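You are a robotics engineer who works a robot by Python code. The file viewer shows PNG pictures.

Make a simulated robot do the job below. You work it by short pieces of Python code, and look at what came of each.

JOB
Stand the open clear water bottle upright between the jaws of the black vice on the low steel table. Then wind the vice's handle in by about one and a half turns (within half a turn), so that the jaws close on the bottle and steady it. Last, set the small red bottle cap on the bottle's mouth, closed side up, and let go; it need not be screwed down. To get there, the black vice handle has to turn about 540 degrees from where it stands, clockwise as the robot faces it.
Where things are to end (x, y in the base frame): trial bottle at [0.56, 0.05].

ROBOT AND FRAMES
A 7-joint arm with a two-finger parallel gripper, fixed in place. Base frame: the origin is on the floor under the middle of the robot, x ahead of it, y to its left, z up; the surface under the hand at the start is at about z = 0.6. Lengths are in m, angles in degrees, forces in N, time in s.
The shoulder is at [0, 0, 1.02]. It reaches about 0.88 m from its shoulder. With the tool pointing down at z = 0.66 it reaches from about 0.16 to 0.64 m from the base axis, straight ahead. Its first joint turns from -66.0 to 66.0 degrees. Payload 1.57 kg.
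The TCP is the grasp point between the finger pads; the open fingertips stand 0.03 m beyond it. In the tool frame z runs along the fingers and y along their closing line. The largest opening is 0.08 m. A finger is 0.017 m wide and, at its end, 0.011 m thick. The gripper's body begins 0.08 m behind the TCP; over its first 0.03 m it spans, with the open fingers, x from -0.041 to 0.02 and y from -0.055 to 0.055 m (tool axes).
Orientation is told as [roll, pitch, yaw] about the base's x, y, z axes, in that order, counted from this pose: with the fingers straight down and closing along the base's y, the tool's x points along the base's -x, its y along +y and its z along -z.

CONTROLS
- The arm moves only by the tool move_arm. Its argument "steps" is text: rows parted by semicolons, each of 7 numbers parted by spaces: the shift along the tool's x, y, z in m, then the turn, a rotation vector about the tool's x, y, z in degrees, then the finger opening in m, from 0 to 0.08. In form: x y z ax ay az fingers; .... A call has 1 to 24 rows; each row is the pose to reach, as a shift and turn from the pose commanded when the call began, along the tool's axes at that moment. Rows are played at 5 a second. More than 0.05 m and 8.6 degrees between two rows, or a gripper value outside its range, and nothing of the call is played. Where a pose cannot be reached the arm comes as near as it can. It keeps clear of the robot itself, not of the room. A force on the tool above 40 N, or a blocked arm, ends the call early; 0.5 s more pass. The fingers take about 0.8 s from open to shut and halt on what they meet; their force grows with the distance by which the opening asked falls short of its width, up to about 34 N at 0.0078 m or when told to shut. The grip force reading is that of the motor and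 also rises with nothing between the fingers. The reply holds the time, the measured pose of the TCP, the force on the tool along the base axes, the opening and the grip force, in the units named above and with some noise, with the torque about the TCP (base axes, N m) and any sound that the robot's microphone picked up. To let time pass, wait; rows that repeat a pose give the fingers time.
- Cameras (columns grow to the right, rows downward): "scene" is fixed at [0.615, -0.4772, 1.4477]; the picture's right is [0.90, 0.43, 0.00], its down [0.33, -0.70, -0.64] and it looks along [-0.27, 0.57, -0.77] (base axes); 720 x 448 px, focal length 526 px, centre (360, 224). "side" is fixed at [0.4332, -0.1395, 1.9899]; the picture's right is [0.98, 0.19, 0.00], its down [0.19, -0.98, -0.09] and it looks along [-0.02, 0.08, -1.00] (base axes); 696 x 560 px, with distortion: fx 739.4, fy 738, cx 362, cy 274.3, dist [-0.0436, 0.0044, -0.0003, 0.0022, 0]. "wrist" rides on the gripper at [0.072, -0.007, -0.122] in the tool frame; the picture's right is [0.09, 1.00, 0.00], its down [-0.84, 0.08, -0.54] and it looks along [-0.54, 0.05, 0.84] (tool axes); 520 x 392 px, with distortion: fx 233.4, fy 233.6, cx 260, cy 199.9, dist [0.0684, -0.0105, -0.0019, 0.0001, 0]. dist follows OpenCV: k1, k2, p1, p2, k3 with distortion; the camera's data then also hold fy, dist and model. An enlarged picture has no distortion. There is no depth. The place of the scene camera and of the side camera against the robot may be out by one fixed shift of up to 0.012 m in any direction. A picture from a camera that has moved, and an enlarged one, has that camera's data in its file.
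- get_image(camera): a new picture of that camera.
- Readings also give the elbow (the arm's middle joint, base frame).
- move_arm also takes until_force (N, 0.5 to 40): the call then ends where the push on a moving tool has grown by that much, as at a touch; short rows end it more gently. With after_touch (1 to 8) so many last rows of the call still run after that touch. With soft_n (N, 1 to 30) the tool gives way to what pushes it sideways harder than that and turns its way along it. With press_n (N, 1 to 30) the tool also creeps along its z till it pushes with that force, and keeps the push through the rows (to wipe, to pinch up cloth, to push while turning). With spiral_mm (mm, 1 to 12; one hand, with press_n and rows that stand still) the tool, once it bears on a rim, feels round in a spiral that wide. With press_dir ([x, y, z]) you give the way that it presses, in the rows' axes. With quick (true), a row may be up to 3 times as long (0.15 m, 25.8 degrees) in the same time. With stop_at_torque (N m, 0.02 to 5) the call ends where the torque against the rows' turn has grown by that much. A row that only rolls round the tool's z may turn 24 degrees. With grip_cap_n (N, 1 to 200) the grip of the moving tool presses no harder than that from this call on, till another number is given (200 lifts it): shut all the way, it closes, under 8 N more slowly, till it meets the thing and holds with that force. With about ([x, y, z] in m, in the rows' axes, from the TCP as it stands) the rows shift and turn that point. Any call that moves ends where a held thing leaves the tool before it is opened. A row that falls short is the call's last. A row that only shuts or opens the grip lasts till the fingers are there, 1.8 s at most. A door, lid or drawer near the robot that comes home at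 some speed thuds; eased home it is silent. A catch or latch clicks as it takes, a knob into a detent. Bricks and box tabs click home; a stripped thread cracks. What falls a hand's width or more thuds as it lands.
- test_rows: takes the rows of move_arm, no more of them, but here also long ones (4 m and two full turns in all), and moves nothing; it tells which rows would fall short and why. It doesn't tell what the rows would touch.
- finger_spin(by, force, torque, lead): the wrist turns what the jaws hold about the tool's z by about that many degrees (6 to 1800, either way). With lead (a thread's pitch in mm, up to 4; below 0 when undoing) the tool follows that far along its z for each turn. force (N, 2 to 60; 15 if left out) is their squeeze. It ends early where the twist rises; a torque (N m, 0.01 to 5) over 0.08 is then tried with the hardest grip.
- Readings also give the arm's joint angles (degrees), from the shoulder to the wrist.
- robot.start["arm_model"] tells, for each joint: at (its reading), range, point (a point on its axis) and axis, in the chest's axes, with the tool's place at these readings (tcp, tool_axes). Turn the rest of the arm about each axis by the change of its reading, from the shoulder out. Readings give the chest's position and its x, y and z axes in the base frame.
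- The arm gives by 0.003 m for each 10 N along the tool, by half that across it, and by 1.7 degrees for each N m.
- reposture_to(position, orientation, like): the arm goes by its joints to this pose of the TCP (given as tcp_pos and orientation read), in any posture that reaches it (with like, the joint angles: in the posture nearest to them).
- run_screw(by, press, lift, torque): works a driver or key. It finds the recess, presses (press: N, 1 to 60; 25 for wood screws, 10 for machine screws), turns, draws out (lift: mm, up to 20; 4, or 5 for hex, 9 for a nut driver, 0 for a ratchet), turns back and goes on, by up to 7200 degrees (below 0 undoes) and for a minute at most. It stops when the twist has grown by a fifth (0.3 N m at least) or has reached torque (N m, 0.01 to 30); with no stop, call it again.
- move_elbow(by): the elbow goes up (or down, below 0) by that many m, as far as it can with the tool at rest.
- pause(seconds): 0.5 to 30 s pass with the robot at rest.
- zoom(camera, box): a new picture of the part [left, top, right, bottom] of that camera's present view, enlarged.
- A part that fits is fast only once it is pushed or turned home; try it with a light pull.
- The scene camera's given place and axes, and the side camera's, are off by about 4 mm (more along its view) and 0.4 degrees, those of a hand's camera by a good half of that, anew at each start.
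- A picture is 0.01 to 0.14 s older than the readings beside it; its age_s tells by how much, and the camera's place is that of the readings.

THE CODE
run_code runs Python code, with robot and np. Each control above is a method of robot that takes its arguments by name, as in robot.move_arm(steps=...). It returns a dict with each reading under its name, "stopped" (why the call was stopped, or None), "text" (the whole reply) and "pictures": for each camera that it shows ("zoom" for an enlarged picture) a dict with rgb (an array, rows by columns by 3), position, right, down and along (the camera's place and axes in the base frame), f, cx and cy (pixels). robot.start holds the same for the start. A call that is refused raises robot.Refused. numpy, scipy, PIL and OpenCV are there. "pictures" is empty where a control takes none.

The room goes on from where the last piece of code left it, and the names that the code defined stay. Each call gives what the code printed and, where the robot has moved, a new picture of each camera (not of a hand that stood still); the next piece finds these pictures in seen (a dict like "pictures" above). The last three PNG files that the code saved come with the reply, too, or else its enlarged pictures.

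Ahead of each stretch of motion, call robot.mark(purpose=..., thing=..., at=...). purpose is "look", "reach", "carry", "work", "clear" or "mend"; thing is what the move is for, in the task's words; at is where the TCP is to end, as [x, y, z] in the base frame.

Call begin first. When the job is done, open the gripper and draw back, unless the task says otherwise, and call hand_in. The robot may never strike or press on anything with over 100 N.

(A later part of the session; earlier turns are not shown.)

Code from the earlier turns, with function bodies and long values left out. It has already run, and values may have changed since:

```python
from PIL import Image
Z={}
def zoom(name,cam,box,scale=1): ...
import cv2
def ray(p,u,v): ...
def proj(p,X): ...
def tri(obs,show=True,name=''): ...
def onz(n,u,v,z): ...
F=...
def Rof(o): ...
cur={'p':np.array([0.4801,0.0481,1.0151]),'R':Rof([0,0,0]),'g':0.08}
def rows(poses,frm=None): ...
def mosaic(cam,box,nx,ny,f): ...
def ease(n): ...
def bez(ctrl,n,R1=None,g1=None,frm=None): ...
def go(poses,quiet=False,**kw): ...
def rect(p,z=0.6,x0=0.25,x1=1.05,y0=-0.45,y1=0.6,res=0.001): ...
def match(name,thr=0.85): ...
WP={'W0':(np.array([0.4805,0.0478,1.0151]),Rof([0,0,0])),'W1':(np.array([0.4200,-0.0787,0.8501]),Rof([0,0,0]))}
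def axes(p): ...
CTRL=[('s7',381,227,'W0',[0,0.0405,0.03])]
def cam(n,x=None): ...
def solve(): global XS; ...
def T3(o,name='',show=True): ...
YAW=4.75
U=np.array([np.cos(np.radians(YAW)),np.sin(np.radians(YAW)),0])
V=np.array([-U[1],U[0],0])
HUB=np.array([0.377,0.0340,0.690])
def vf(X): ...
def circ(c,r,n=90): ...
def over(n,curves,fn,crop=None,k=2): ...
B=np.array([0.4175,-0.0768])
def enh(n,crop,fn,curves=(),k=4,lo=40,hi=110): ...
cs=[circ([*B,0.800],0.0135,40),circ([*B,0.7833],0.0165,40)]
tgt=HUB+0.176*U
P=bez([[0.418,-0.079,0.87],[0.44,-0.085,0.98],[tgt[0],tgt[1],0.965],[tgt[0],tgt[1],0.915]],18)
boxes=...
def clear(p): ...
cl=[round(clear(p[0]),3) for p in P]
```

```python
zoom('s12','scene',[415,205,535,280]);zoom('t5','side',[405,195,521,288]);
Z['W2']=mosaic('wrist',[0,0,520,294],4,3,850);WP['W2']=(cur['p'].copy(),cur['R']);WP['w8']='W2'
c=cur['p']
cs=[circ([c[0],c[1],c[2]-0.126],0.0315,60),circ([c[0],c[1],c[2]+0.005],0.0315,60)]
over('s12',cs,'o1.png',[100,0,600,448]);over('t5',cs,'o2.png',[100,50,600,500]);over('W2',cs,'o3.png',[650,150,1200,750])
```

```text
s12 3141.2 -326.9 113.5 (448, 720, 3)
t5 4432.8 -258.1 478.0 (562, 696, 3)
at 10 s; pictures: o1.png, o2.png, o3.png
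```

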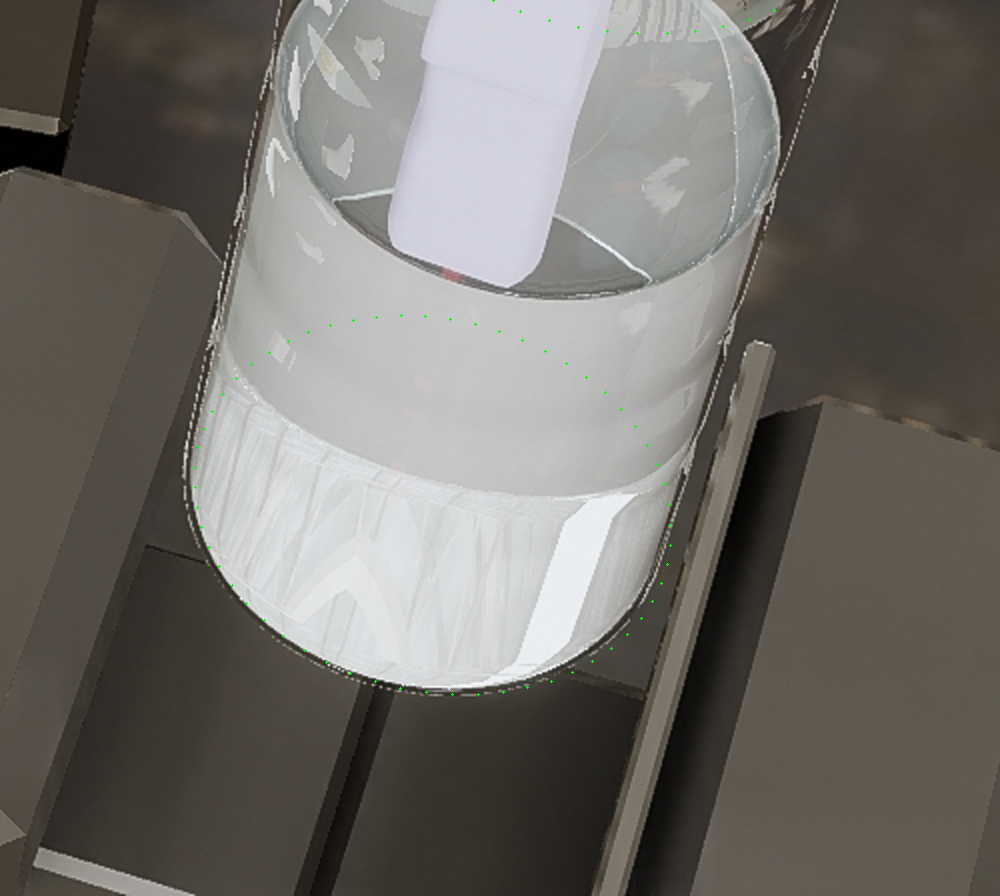

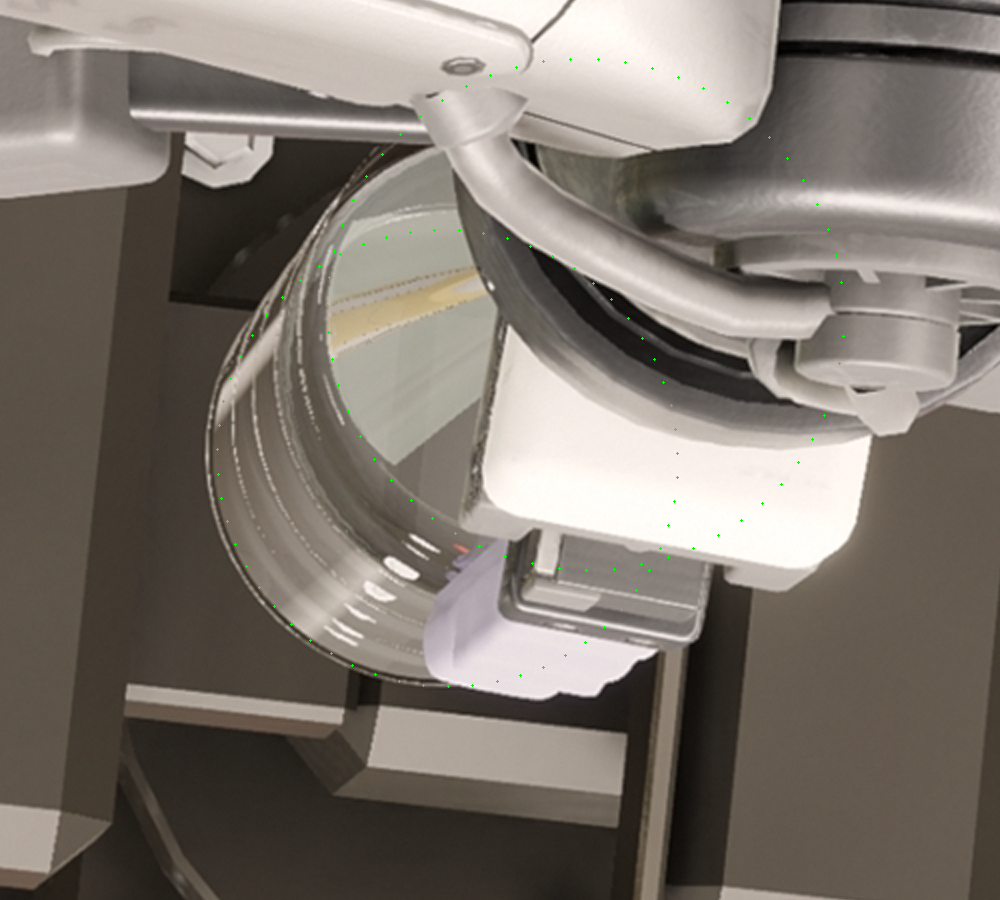

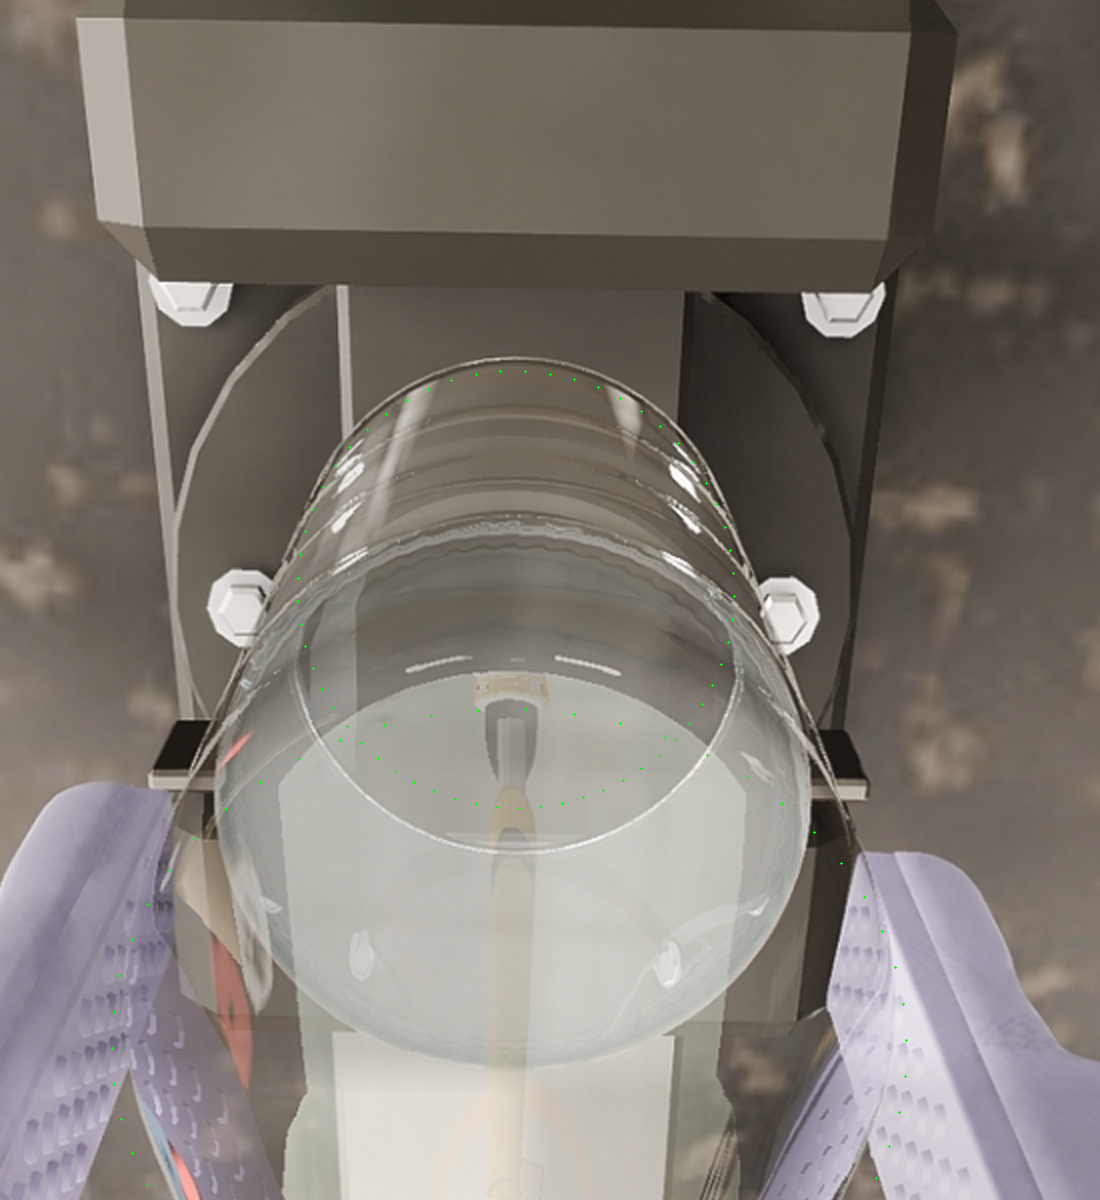

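```python
tgt=HUB+0.177*U
zs=[0.905,0.895,0.885,0.875,0.866,0.860,0.857,0.855,0.8535,0.852,0.851,0.850]
P=[(np.array([tgt[0],tgt[1],z]),cur['R'],0.0) for z in zs]
r=go(P,until_force=3)
zoom('s12','scene',[400,200,540,310]);
```

```text
clock: 13.3
tcp_pos: [0.554, 0.0473, 0.8559]
orientation: [-0.1, 0.1, 0.0]
contact_force: [-0.2, -0.2, -2.9]
moment: [-0.04, -0.03, 0.0]
opening: 0.0639
grasp_force: 14.1
joint angles: [-4.9, 44.4, 15.1, 66.0, 0.0, 54.6, 4.9]
elbow: [0.3023, 0.0265, 1.22]
joints allow a turn about the tool's z of: [160.0, -170.0]
chest position: [-0.0001, 0.0009, 1.0196]
chest axes: [[1.0, 0.0, 0.0], [0.0, 1.0, 0.0], [0.0, 0.0, 1.0]]
stopped in row 10: the force on the tool changed by as much as was asked; the commanded pose now lies on the row's line, as far along as the tool got
s12 2141.7 -88.0 97.7 (448, 720, 3)
at 13 s; pictures: scene, wrist, side, s12.png
```

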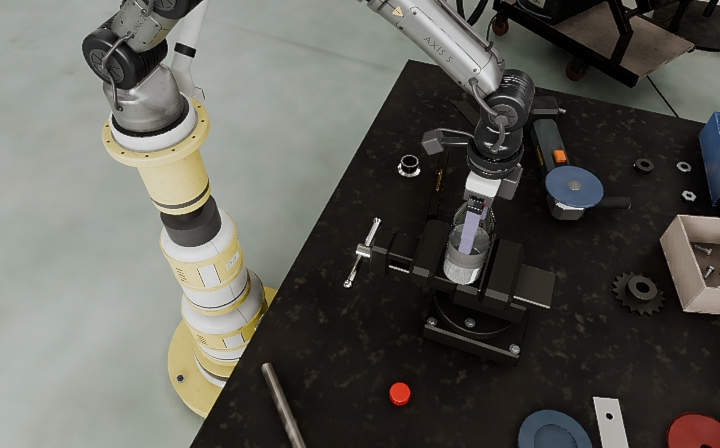

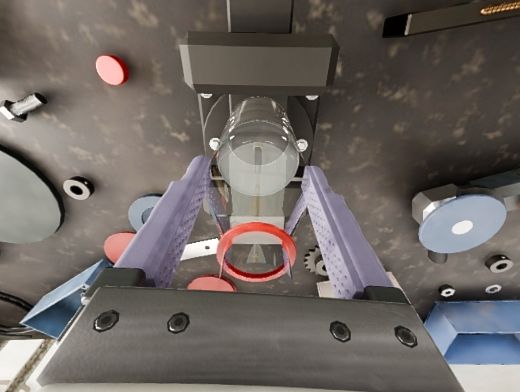

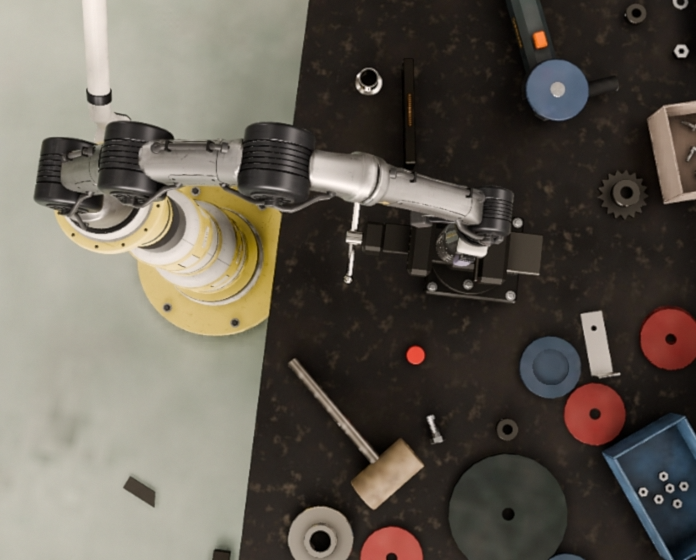

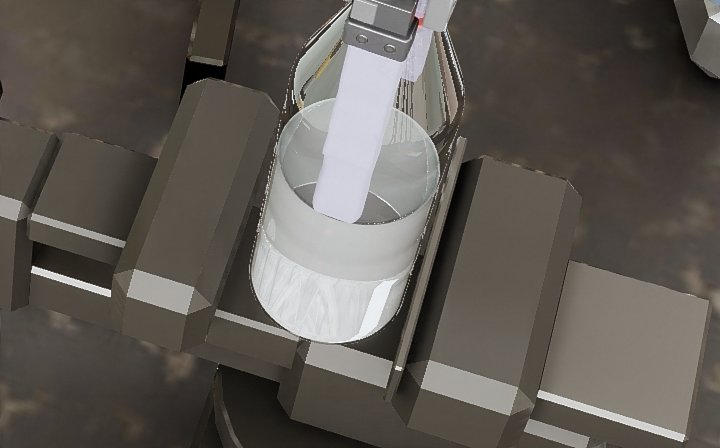

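```python
cur.update(p=np.array([tgt[0],tgt[1],0.8557]),R=Rof([0,0,0]),g=0.0)
PITCH=-50;RC=0.052;Wv=np.array([0,0,1.])
def depth(th):
    t=th%360
    return np.interp(t,[0,45,80,120,180,270,310,360],[0.006,0.007,0.015,0.015,0.012,0.010,0.006,0.006])
def crank(th,adv=0.0,back=0.0,R=None):
    R=Rof([0,PITCH,YAW]) if R is None else R;d=R[:,2]
    a=np.radians(th);c=HUB+adv*U+RC*(np.cos(a)*Wv-np.sin(a)*V)
    tip=c+d*depth(th)/(d@U)-back*d
    return (tip-0.03*d,R,0.0)
pre=crank(238,back=0.04);print(pre[0])
down=cur['p']-[0,0,0.0012]
frm=dict(p=down,R=cur['R'],g=0.08)
d=pre[1][:,2]
Q=bez([down+[0,0,0.10],[0.44,0.047,0.99],[0.30,0.055,0.84],pre[0]-0.06*d,pre[0]],20,frm=frm)
def sm(x): x=np.clip(x,0,1);return x*x*(3-2*x)
A=[]
for (p,R,g),e in zip(Q,ease(20)):
    az=np.degrees(np.arctan2(p[1]-0.0007,p[0]))
    yaw=az*sm((e-0.12)/0.25); yaw=yaw+(YAW-yaw)*sm((e-0.78)/0.22)
    A.append((p,Rof([0,PITCH*sm((e-0.2)/0.7),yaw]),0.08 if e<0.36 else 0.0))
    print(round(e,2),p.round(3),(p+0.03*A[-1][1][:,2]).round(3),round(yaw,1),A[-1][2])
print(robot.test_rows(steps=rows(A))['text'])
print(robot.test_rows(steps=rows(A[5::2]+[crank(t) for t in range(238,640,27)]))['text'])
```

```text
[0.33058366 0.07439358 0.69845164]
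0.01 [0.553 0.049 0.857] [0.553 0.049 0.827] 0.0 0.08
0.02 [0.553 0.049 0.865] [0.553 0.049 0.835] 0.0 0.08
0.05 [0.551 0.049 0.878] [0.551 0.049 0.848] 0.0 0.08
0.1 [0.544 0.049 0.895] [0.544 0.049 0.865] 0.0 0.08
0.15 [0.53  0.049 0.912] [0.53  0.049 0.882] 0.2 0.08
0.21 [0.508 0.049 0.924] [0.508 0.049 0.894] 1.5 0.08
0.27 [0.479 0.05  0.927] [0.48  0.05  0.897] 3.9 0.08
0.35 [0.448 0.051 0.92 ] [0.451 0.051 0.89 ] 6.2 0.08
0.42 [0.418 0.052 0.905] [0.424 0.053 0.876] 7.0 0.0
0.5 [0.391 0.054 0.885] [0.401 0.056 0.857] 7.8 0.0
0.58 [0.366 0.057 0.862] [0.38  0.059 0.835] 8.7 0.0
0.65 [0.345 0.059 0.836] [0.363 0.062 0.811] 9.6 0.0
0.73 [0.329 0.062 0.809] [0.349 0.066 0.786] 10.5 0.0
0.79 [0.318 0.065 0.782] [0.339 0.069 0.761] 11.3 0.0
0.85 [0.312 0.068 0.757] [0.335 0.072 0.737] 10.2 0.0
0.9 [0.312 0.07  0.735] [0.335 0.073 0.715] 7.9 0.0
0.95 [0.317 0.072 0.717] [0.34  0.075 0.698] 6.0 0.0
0.98 [0.323 0.074 0.706] [0.346 0.076 0.687] 5.0 0.0
0.99 [0.329 0.074 0.7  ] [0.351 0.076 0.681] 4.8 0.0
1.0 [0.331 0.074 0.698] [0.353 0.076 0.679] 4.8 0.0
every row is in reach
every row is in reach
at 13 s; pictures: scene, wrist, side
```

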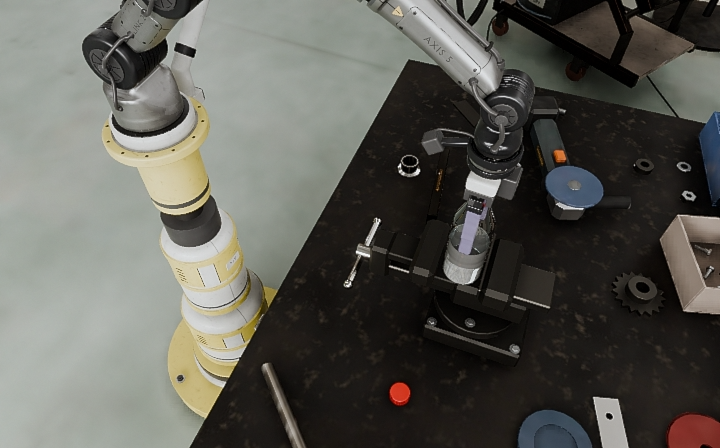

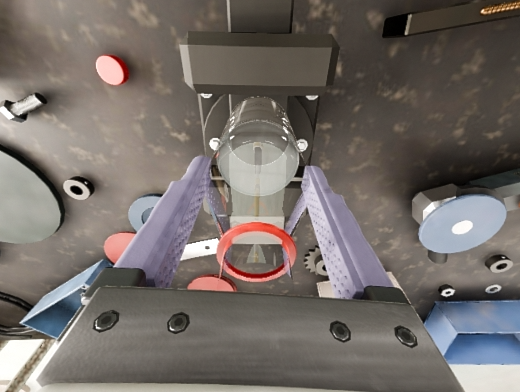

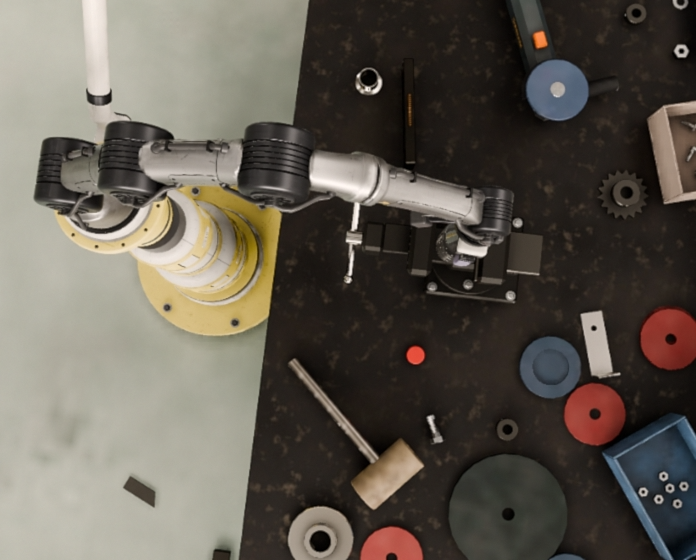

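```python
robot.mark(purpose='clear',thing='water bottle',at=down.tolist())
r=go([(down,cur['R'],0.0),(down,cur['R'],0.08)])
if r['stopped'] is None and r['opening']>0.077:
    robot.mark(purpose='reach',thing='vice handle',at=crank(238)[0].tolist())
    r=go(A)
    Z['W3']=mosaic('wrist',[0,0,520,294],4,3,850);WP['W3']=(cur['p'].copy(),cur['R'])
    Image.fromarray(Z['W3']['rgb']).save('W3.png')
    zoom('s13','scene',[400,150,540,310]);zoom('s14','scene',[290,180,430,300]);
```

```text
clock: 14.0
tcp_pos: [0.5543, 0.048, 0.853]
orientation: [-0.1, 0.0, 0.0]
contact_force: [0.0, 0.0, 0.8]
moment: [0.02, 0.01, 0.03]
opening: 0.0797
grasp_force: 0.1
joint angles: [-4.9, 44.4, 15.1, 65.9, 0.0, 54.5, 4.9]
elbow: [0.3023, 0.0265, 1.22]
joints allow a turn about the tool's z of: [160.0, -170.0]
chest position: [-0.0001, 0.0009, 1.0196]
chest axes: [[1.0, 0.0, 0.0], [0.0, 1.0, 0.0], [0.0, 0.0, 1.0]]
clock: 18.5
tcp_pos: [0.3312, 0.075, 0.6994]
orientation: [0.0, -50.1, 4.7]
contact_force: [-0.7, -0.2, -0.7]
moment: [-0.02, -0.02, -0.02]
opening: 0.0277
grasp_force: 0.0
joint angles: [-20.3, 20.9, 81.5, 96.5, 12.7, -68.4, 5.4]
elbow: [0.2251, 0.0834, 1.124]
joints allow a turn about the tool's z of: [160.0, -180.0]
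chest position: [-0.0001, 0.0009, 1.0196]
chest axes: [[1.0, 0.0, 0.0], [0.0, 1.0, 0.0], [0.0, 0.0, 1.0]]
s13 1472.4 52.0 207.2 (448, 720, 3)
s14 1963.3 360.0 164.3 (448, 720, 3)
at 20 s; pictures: scene, wrist, side, W3.png, s13.png, s14.png
```

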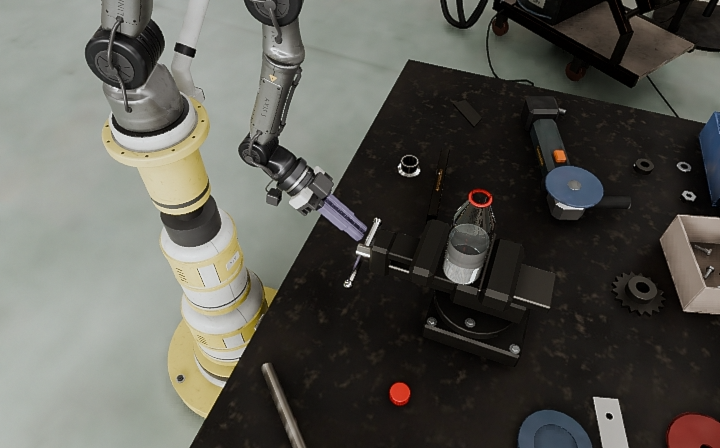

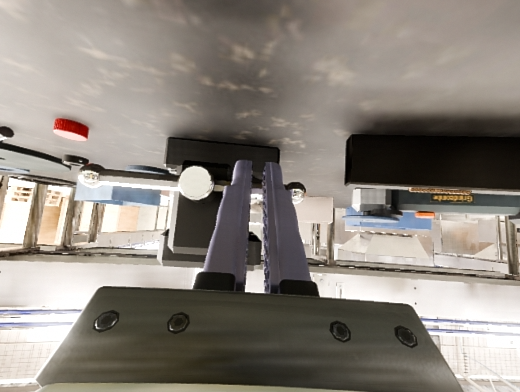

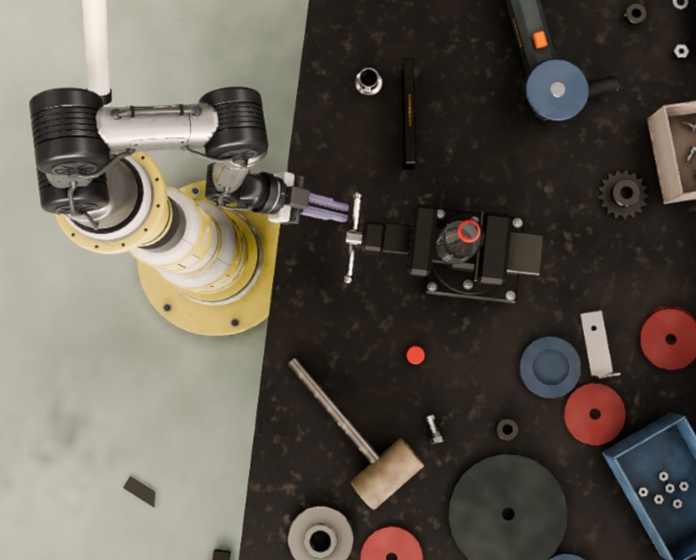

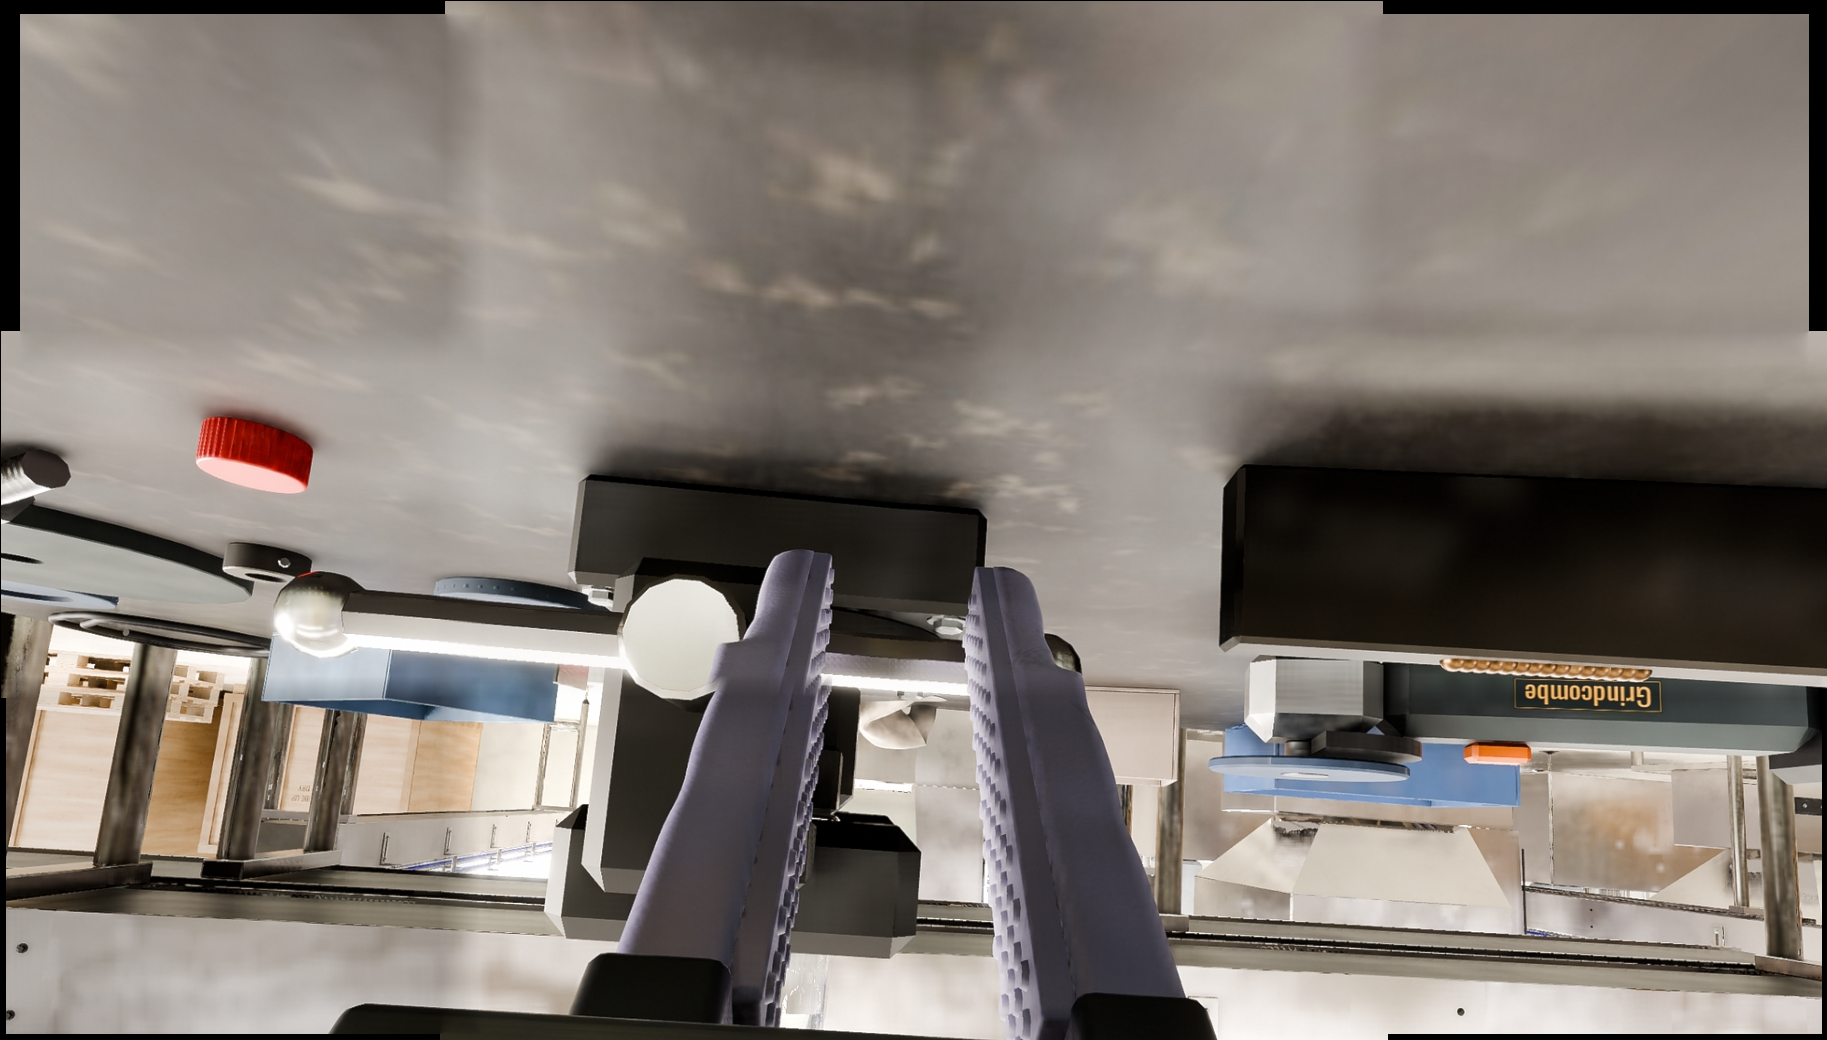

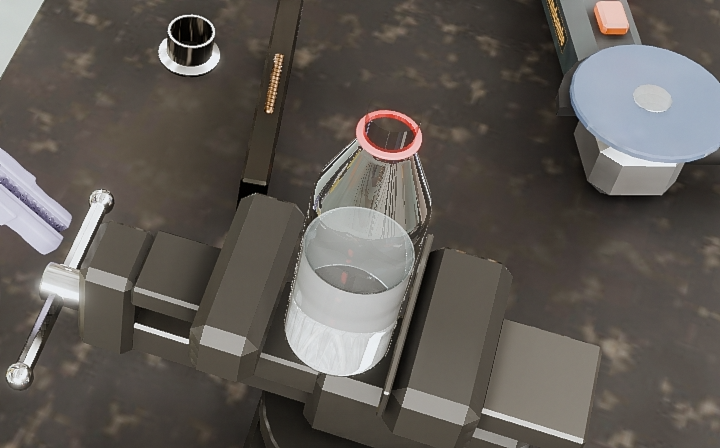

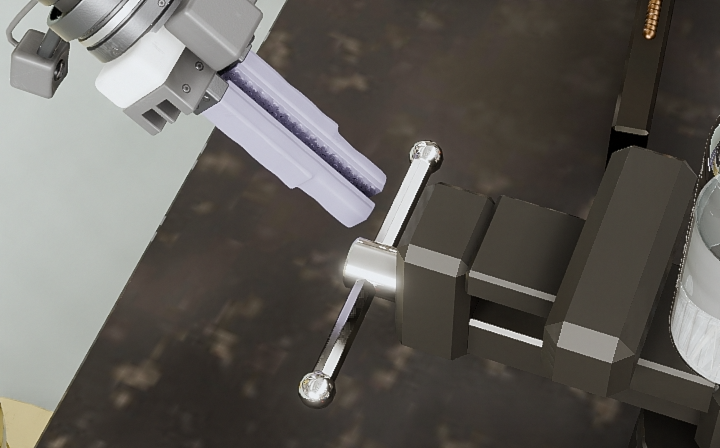

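```python
match('W2');match('W3',0.8)
F['ballR']+=[('W3',316,615)];F['cap']+=[('W3',252,474)]
CTRL+=[('s9',358,118,'W1',[0,0.0405,0.03])]
WP['W0']=(np.array([0.4801,0.0481,1.0151]),Rof([0,0,0]));WP['W1']=(np.array([0.42,-0.078,0.85]),Rof([0,0,0]))
WV=['W0','W1','W2','W3'];solve()
for k in('mouth','ballL','ballR','cap','boltA','boltC'): print(vf(T3(F[k],k)))
zoom('s14','scene',[310,195,430,270]);zoom('t6','side',[290,170,406,263]);zoom('w9','wrist',[170,130,330,250]);WP['w9']='W3'
def tipbox(p,R,g=0.0):
    out=[]
    for sy in(1,-1):
        c=[[-.0085,g/2],[.0085,g/2],[.0085,g/2+.011],[-.0085,g/2+.011],[-.0085,g/2]]
        for a,b in zip(c[:-1],c[1:]):
            for t in np.linspace(0,1,8):
                q=np.array(a)*(1-t)+np.array(b)*t;out.append(p+R@[q[0],sy*q[1],0.03])
    return np.array(out)
def vcirc(c,r,n=30):
    a=np.linspace(0,2*np.pi,n);return c+r*(np.outer(np.cos(a),V)+np.outer(np.sin(a),Wv))
cs=[tipbox(cur['p'],cur['R']),vcirc(HUB-0.0121*U,0.0115)]
over('s14',cs,'o1.png',[100,50,560,448]);over('t6',cs,'o2.png',[150,100,600,500]);over('w9',cs,'o3.png')
```

```text
W2 71
W3 14
rms 1.3067114302898708 median 0.17420988438404672
scene [-0.7 -0.3 10.7] [-0.18 -0.11  0.07]
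side [-3.2 -2.2 -0.2] [0.2  0.13 0.19]
wrist [-0.2  1.4  4.2] [-0.07  0.05 -0.22]
W0 [ 0.3 -0.8 -0.3] [-0.   -0.01 -0.  ]
W1 [-0.8  0.1  0.6] [0.01 0.03 0.02]
W2 [-0.1  0.3 -0.3] [-0.    0.07 -0.  ]
W3 [0.1 0.1 0.1] [ 0.  -0.1 -0. ]
table 0.599798257333288
mouth [ 0.4179 -0.0765  0.7818] res mm [[0.2, -0.1, -0.1], [0.0, -0.1, -0.0], [-0.6, 0.1, -0.0], [0.4, 0.1, 0.1]]
[ 0.0316 -0.1135  0.7818]
ballL [0.3711 0.109  0.6893] res mm [[0.1, -0.0, -0.1], [0.2, -0.5, -0.1], [-0.2, 0.4, 0.1], [-0.1, 0.2, 0.1]]
[4.000e-04 7.530e-02 6.893e-01]
ballR [ 0.3836 -0.0409  0.6885] res mm [[1.3, 0.3, -0.2], [-0.3, 0.2, 0.0], [-0.2, -0.0, 0.0], [-0.3, 0.4, 0.0], [-0.5, -0.9, 0.1]]
[ 4.000e-04 -7.520e-02  6.885e-01]
cap [ 0.5304 -0.1489  0.6144] res mm [[-0.0, 0.2, 0.1], [-0.0, -0.4, 0.0], [0.1, 0.1, -0.0], [0.0, 0.3, -0.0], [-0.1, -0.1, -0.0]]
[ 0.1377 -0.1949  0.6144]
boltA [ 0.5951 -0.006   0.6657] res mm [[0.0, 0.4, 0.2], [0.4, -0.1, 0.0], [-0.2, -0.1, -0.1], [-0.2, -0.1, -0.2]]
[ 0.214  -0.0579  0.6657]
boltC [ 0.5346 -0.0207  0.6452] res mm [[-0.1, -0.0, -0.0], [0.1, 0.1, 0.0], [0.0, -0.1, -0.0]]
[ 0.1525 -0.0675  0.6452]
s14 3141.2 300.3 173.2 (448, 720, 3)
t6 4432.8 432.3 628.4 (562, 696, 3)
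w9 765.1 291.9 227.5 (392, 520, 3)
at 20 s; pictures: o1.png, o2.png, o3.png
```

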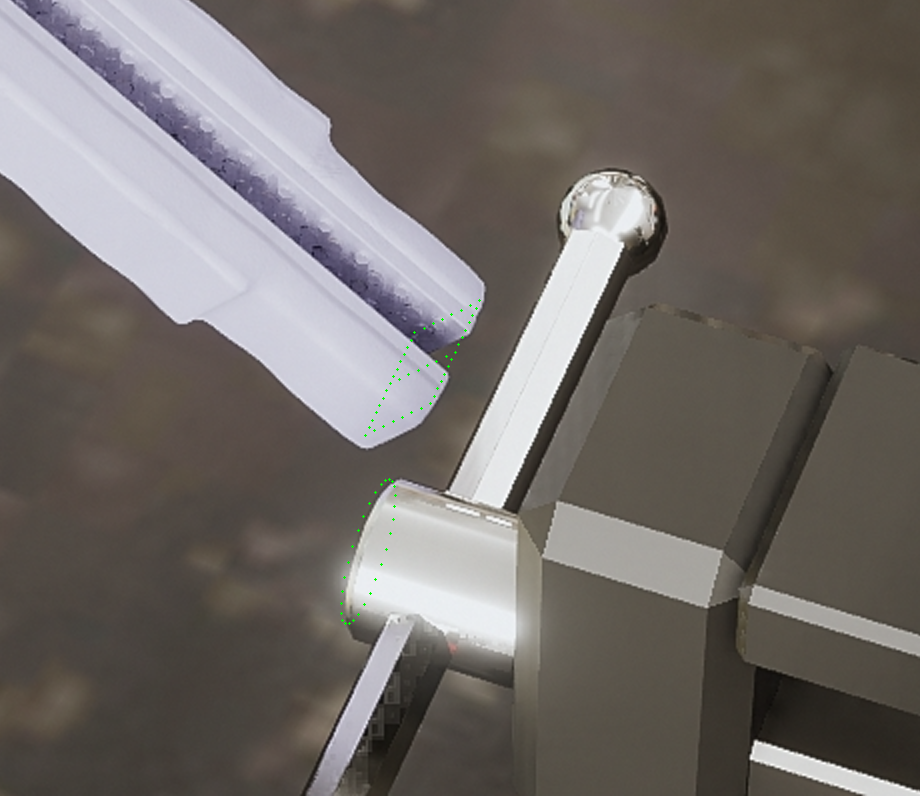

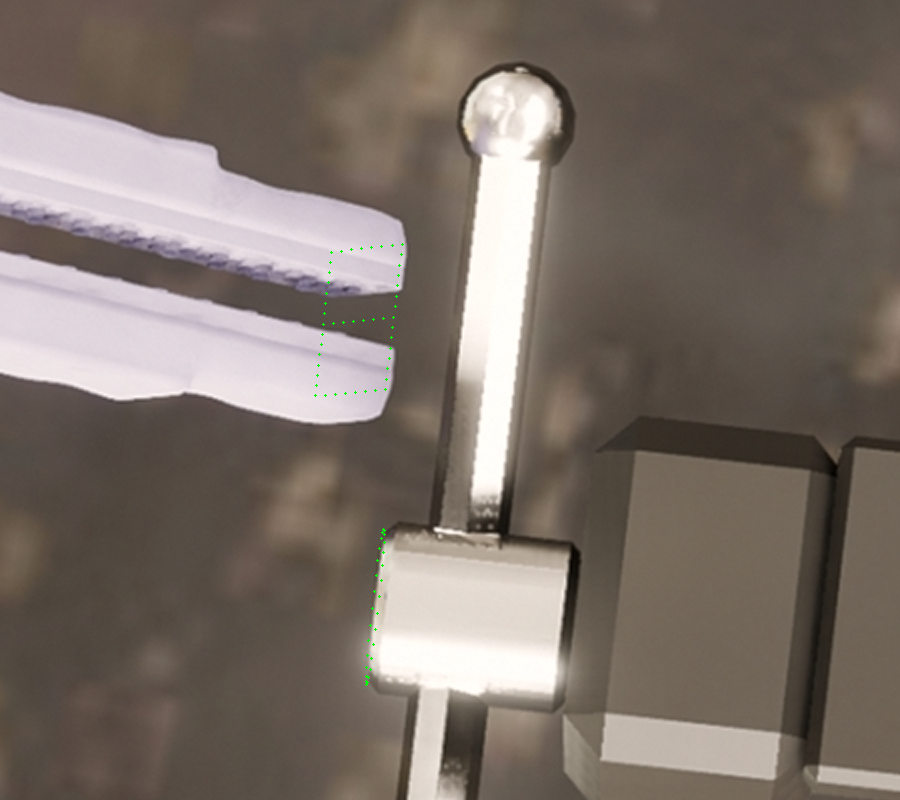

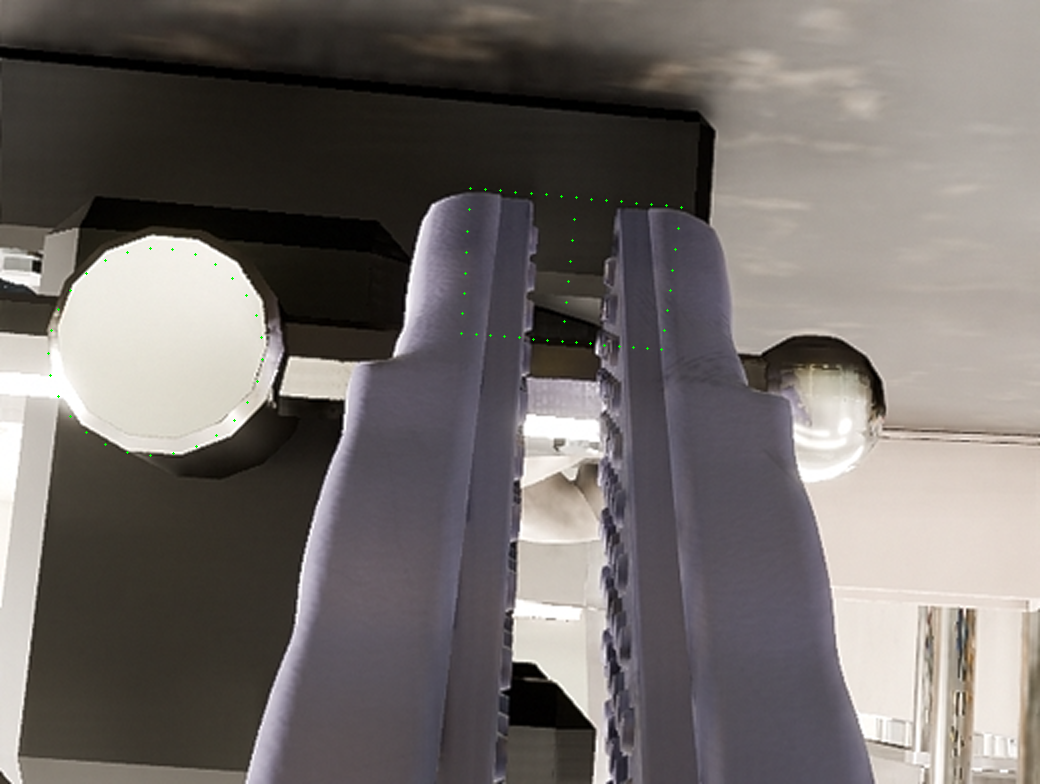

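```python
HUB=np.array([0.3774,0.0340,0.689])
st=crank(238)
r=go(bez([st[0]],5,R1=st[1],g1=0.0),grip_cap_n=200)
def prof(a,b,vmax,n_acc=3,n_dec=3):
    n=int(np.ceil(abs(b-a)/vmax+(n_acc+n_dec)/2));w=np.ones(n)
    for i in range(n_acc): w[i]=(i+1)/(n_acc+1)
    for i in range(n_dec): w[-1-i]=(i+1)/(n_dec+1)
    return a+(b-a)*np.cumsum(w)/w.sum()
if r['stopped'] is None and r['opening']<0.003:
    ths=prof(238,430,14);print(ths.round(0))
    P=[crank(t,adv=max(0,t-250)/360*0.005) for t in ths]
    robot.mark(purpose='work',thing='vice handle',at=P[-1][0].tolist())
    r=go(P)
    zoom('s15','scene',[310,180,540,330]);zoom('t7','side',[325,180,525,310]);
```

```text
clock: 21.0
tcp_pos: [0.3612, 0.0768, 0.6713]
orientation: [0.0, -50.1, 4.7]
contact_force: [0.3, 1.3, -0.5]
moment: [-0.02, 0.0, 0.01]
opening: 0.0001
grasp_force: 0.1
joint angles: [-17.8, 27.6, 79.7, 88.3, 10.9, -65.4, 3.8]
elbow: [0.2409, 0.0758, 1.1006]
joints allow a turn about the tool's z of: [170.0, -170.0]
chest position: [-0.0001, 0.0009, 1.0196]
chest axes: [[1.0, 0.0, 0.0], [0.0, 1.0, 0.0], [0.0, 0.0, 1.0]]
[241. 248. 259. 272. 286. 300. 313. 327. 341. 355. 368. 382. 396. 409.
 420. 427. 430.]
clock: 24.7
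tcp_pos: [0.3736, -0.0168, 0.7162]
orientation: [0.0, -50.1, 4.7]
contact_force: [-0.3, 0.6, 1.2]
moment: [0.02, -0.04, 0.01]
opening: 0.0001
grasp_force: 0.2
joint angles: [8.6, 18.5, 77.3, 96.2, -11.7, -61.9, -3.1]
elbow: [0.2393, -0.0369, 1.1476]
joints allow a turn about the tool's z of: [170.0, -170.0]
chest position: [-0.0001, 0.0009, 1.0196]
chest axes: [[1.0, 0.0, 0.0], [0.0, 1.0, 0.0], [0.0, 0.0, 1.0]]
s15 1570.6 165.9 131.4 (448, 720, 3)
t7 2569.5 128.8 383.0 (562, 696, 3)
at 25 s; pictures: scene, wrist, side, s15.png, t7.png
```

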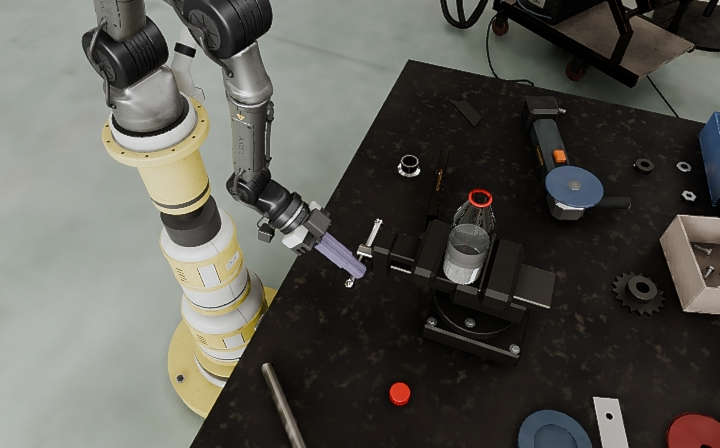

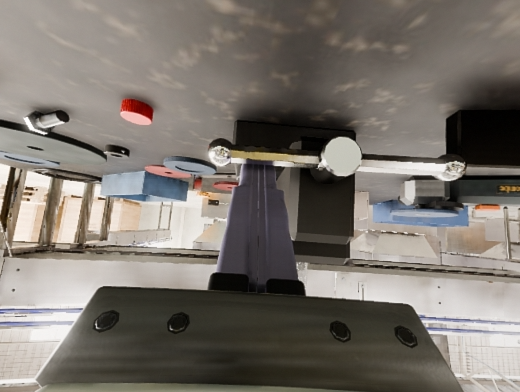

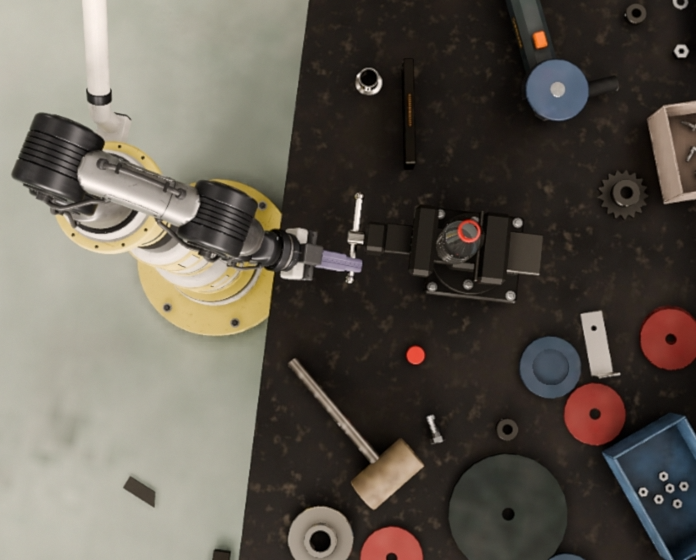

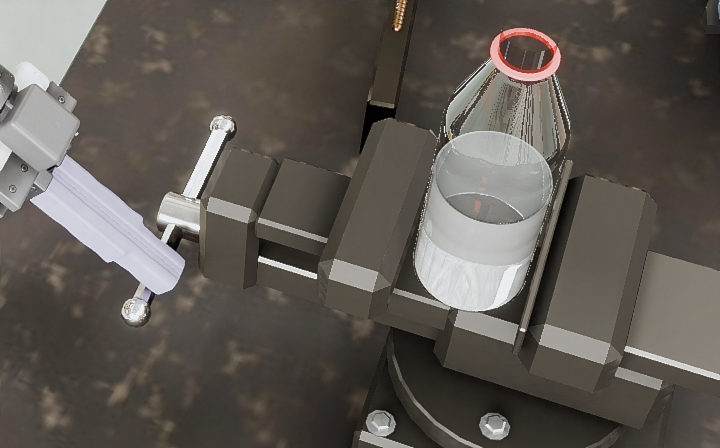

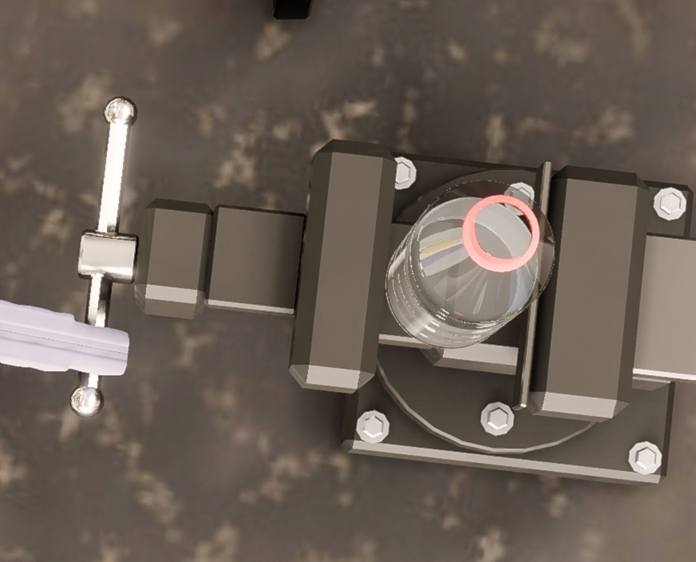

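```python
print(vf(T3([('s15',223,128),('t7',120,112)],'ballL')),vf(T3([('s15',136,311.5),('t7',86.5,400)],'ballR')))
zoom('t8','side',[395,190,550,310]);
def shift(n0,n1,box,z,m=45):
    l,t,r_,b=box;g=lambda n:cv2.cvtColor(Z[n]['rgb'],cv2.COLOR_RGB2GRAY).astype(np.float32)
    e=lambda im:np.hypot(cv2.Sobel(cv2.GaussianBlur(im,(0,0),1),cv2.CV_32F,1,0),cv2.Sobel(cv2.GaussianBlur(im,(0,0),1),cv2.CV_32F,0,1))
    a=e(g(n0))[t:b,l:r_];c=cv2.matchTemplate(e(g(n1))[t-m:b+m,l-m:r_+m],a,cv2.TM_CCOEFF_NORMED);k=np.unravel_index(c.argmax(),c.shape)
    dy=0.5*(c[k[0]-1,k[1]]-c[k[0]+1,k[1]])/(c[k[0]-1,k[1]]+c[k[0]+1,k[1]]-2*c[k]);dx=0.5*(c[k[0],k[1]-1]-c[k[0],k[1]+1])/(c[k[0],k[1]-1]+c[k[0],k[1]+1]-2*c[k])
    u,v=(l+r_)/2,(t+b)/2;d=onz(cam(n1),u+k[1]+dx-m,v+k[0]+dy-m,z)-onz(cam(n0),u,v,z);return round(d@U*1000,2),round(d@V*1000,2),round(float(c[k]),2)
print('jaw',shift('t4','t8',[48,350,150,400],0.768),'plate',shift('t4','t8',[378,98,400,118],0.768,10))
print(vf(T3([('s15',525.5,53.5),('t7',501,233)],'ring')))
```

```text
ballL [0.3741 0.1093 0.687 ] res mm [[0.1, 0.0, 0.0], [-0.1, -0.0, -0.0]]
ballR [ 0.3862 -0.04    0.6905] res mm [[0.0, 0.0, 0.0], [-0.0, -0.0, -0.0]]
[0.003  0.0753 0.687 ] [ 0.0027 -0.0745  0.6905]
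t8 3313.7 -148.1 390.2 (562, 696, 3)
jaw (np.float64(2.95), np.float64(-0.01), 0.99) plate (np.float64(0.0), np.float64(-0.01), 1.0)
ring [0.5527 0.0474 0.9048] res mm [[-0.1, -0.0, -0.0], [0.1, 0.0, 0.0]]
[ 0.1758 -0.0012  0.9048]
at 25 s; pictures: t8.png
```

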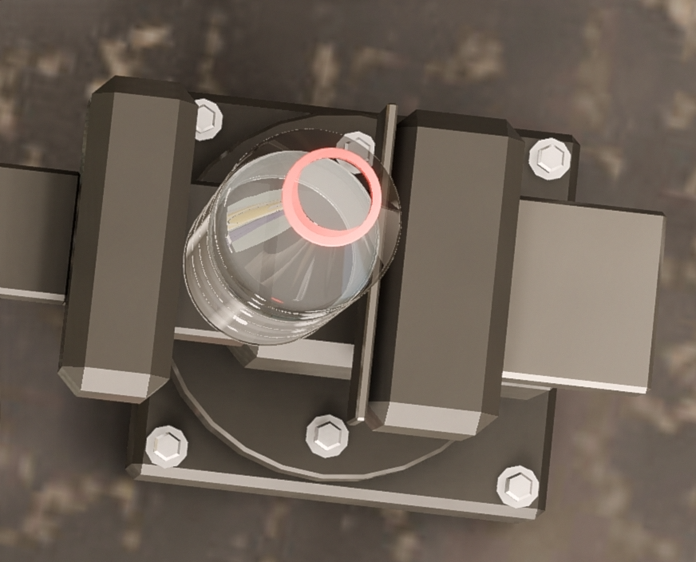

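```python
ths=prof(430,700,14);print(len(ths))
P=[crank(t,adv=(t-250)/360*0.006) for t in ths]
robot.mark(purpose='work',thing='vice handle',at=crank(791,adv=0.009)[0].tolist())
r=go(P)
zoom('s15','scene',[310,180,540,330]);zoom('t9','side',[395,190,550,310]);
print('jaw',shift('t4','t9',[48,350,150,400],0.768),'plate',shift('t4','t9',[378,98,400,118],0.768,12),'ring',shift('t8','t9',[278,143,386,250],0.905,20))
```

```text
23
clock: 29.8
tcp_pos: [0.3677, 0.0501, 0.7517]
orientation: [-0.1, -50.1, 4.8]
contact_force: [-0.2, 0.7, -1.0]
moment: [0.0, 0.04, 0.02]
opening: 0.0001
grasp_force: 0.1
joint angles: [-10.3, 10.9, 75.4, 103.2, 4.8, -59.5, 1.0]
elbow: [0.2169, 0.0411, 1.1849]
joints allow a turn about the tool's z of: [170.0, -170.0]
chest position: [-0.0001, 0.0009, 1.0196]
chest axes: [[1.0, 0.0, 0.0], [0.0, 1.0, 0.0], [0.0, 0.0, 1.0]]
s15 1570.6 165.9 131.4 (448, 720, 3)
t9 3313.7 -148.1 390.2 (562, 696, 3)
jaw (np.float64(7.39), np.float64(-0.01), 0.97) plate (np.float64(-0.01), np.float64(-0.0), 1.0) ring (np.float64(1.12), np.float64(0.04), 0.83)
at 30 s; pictures: scene, wrist, side, s15.png, t9.png
```

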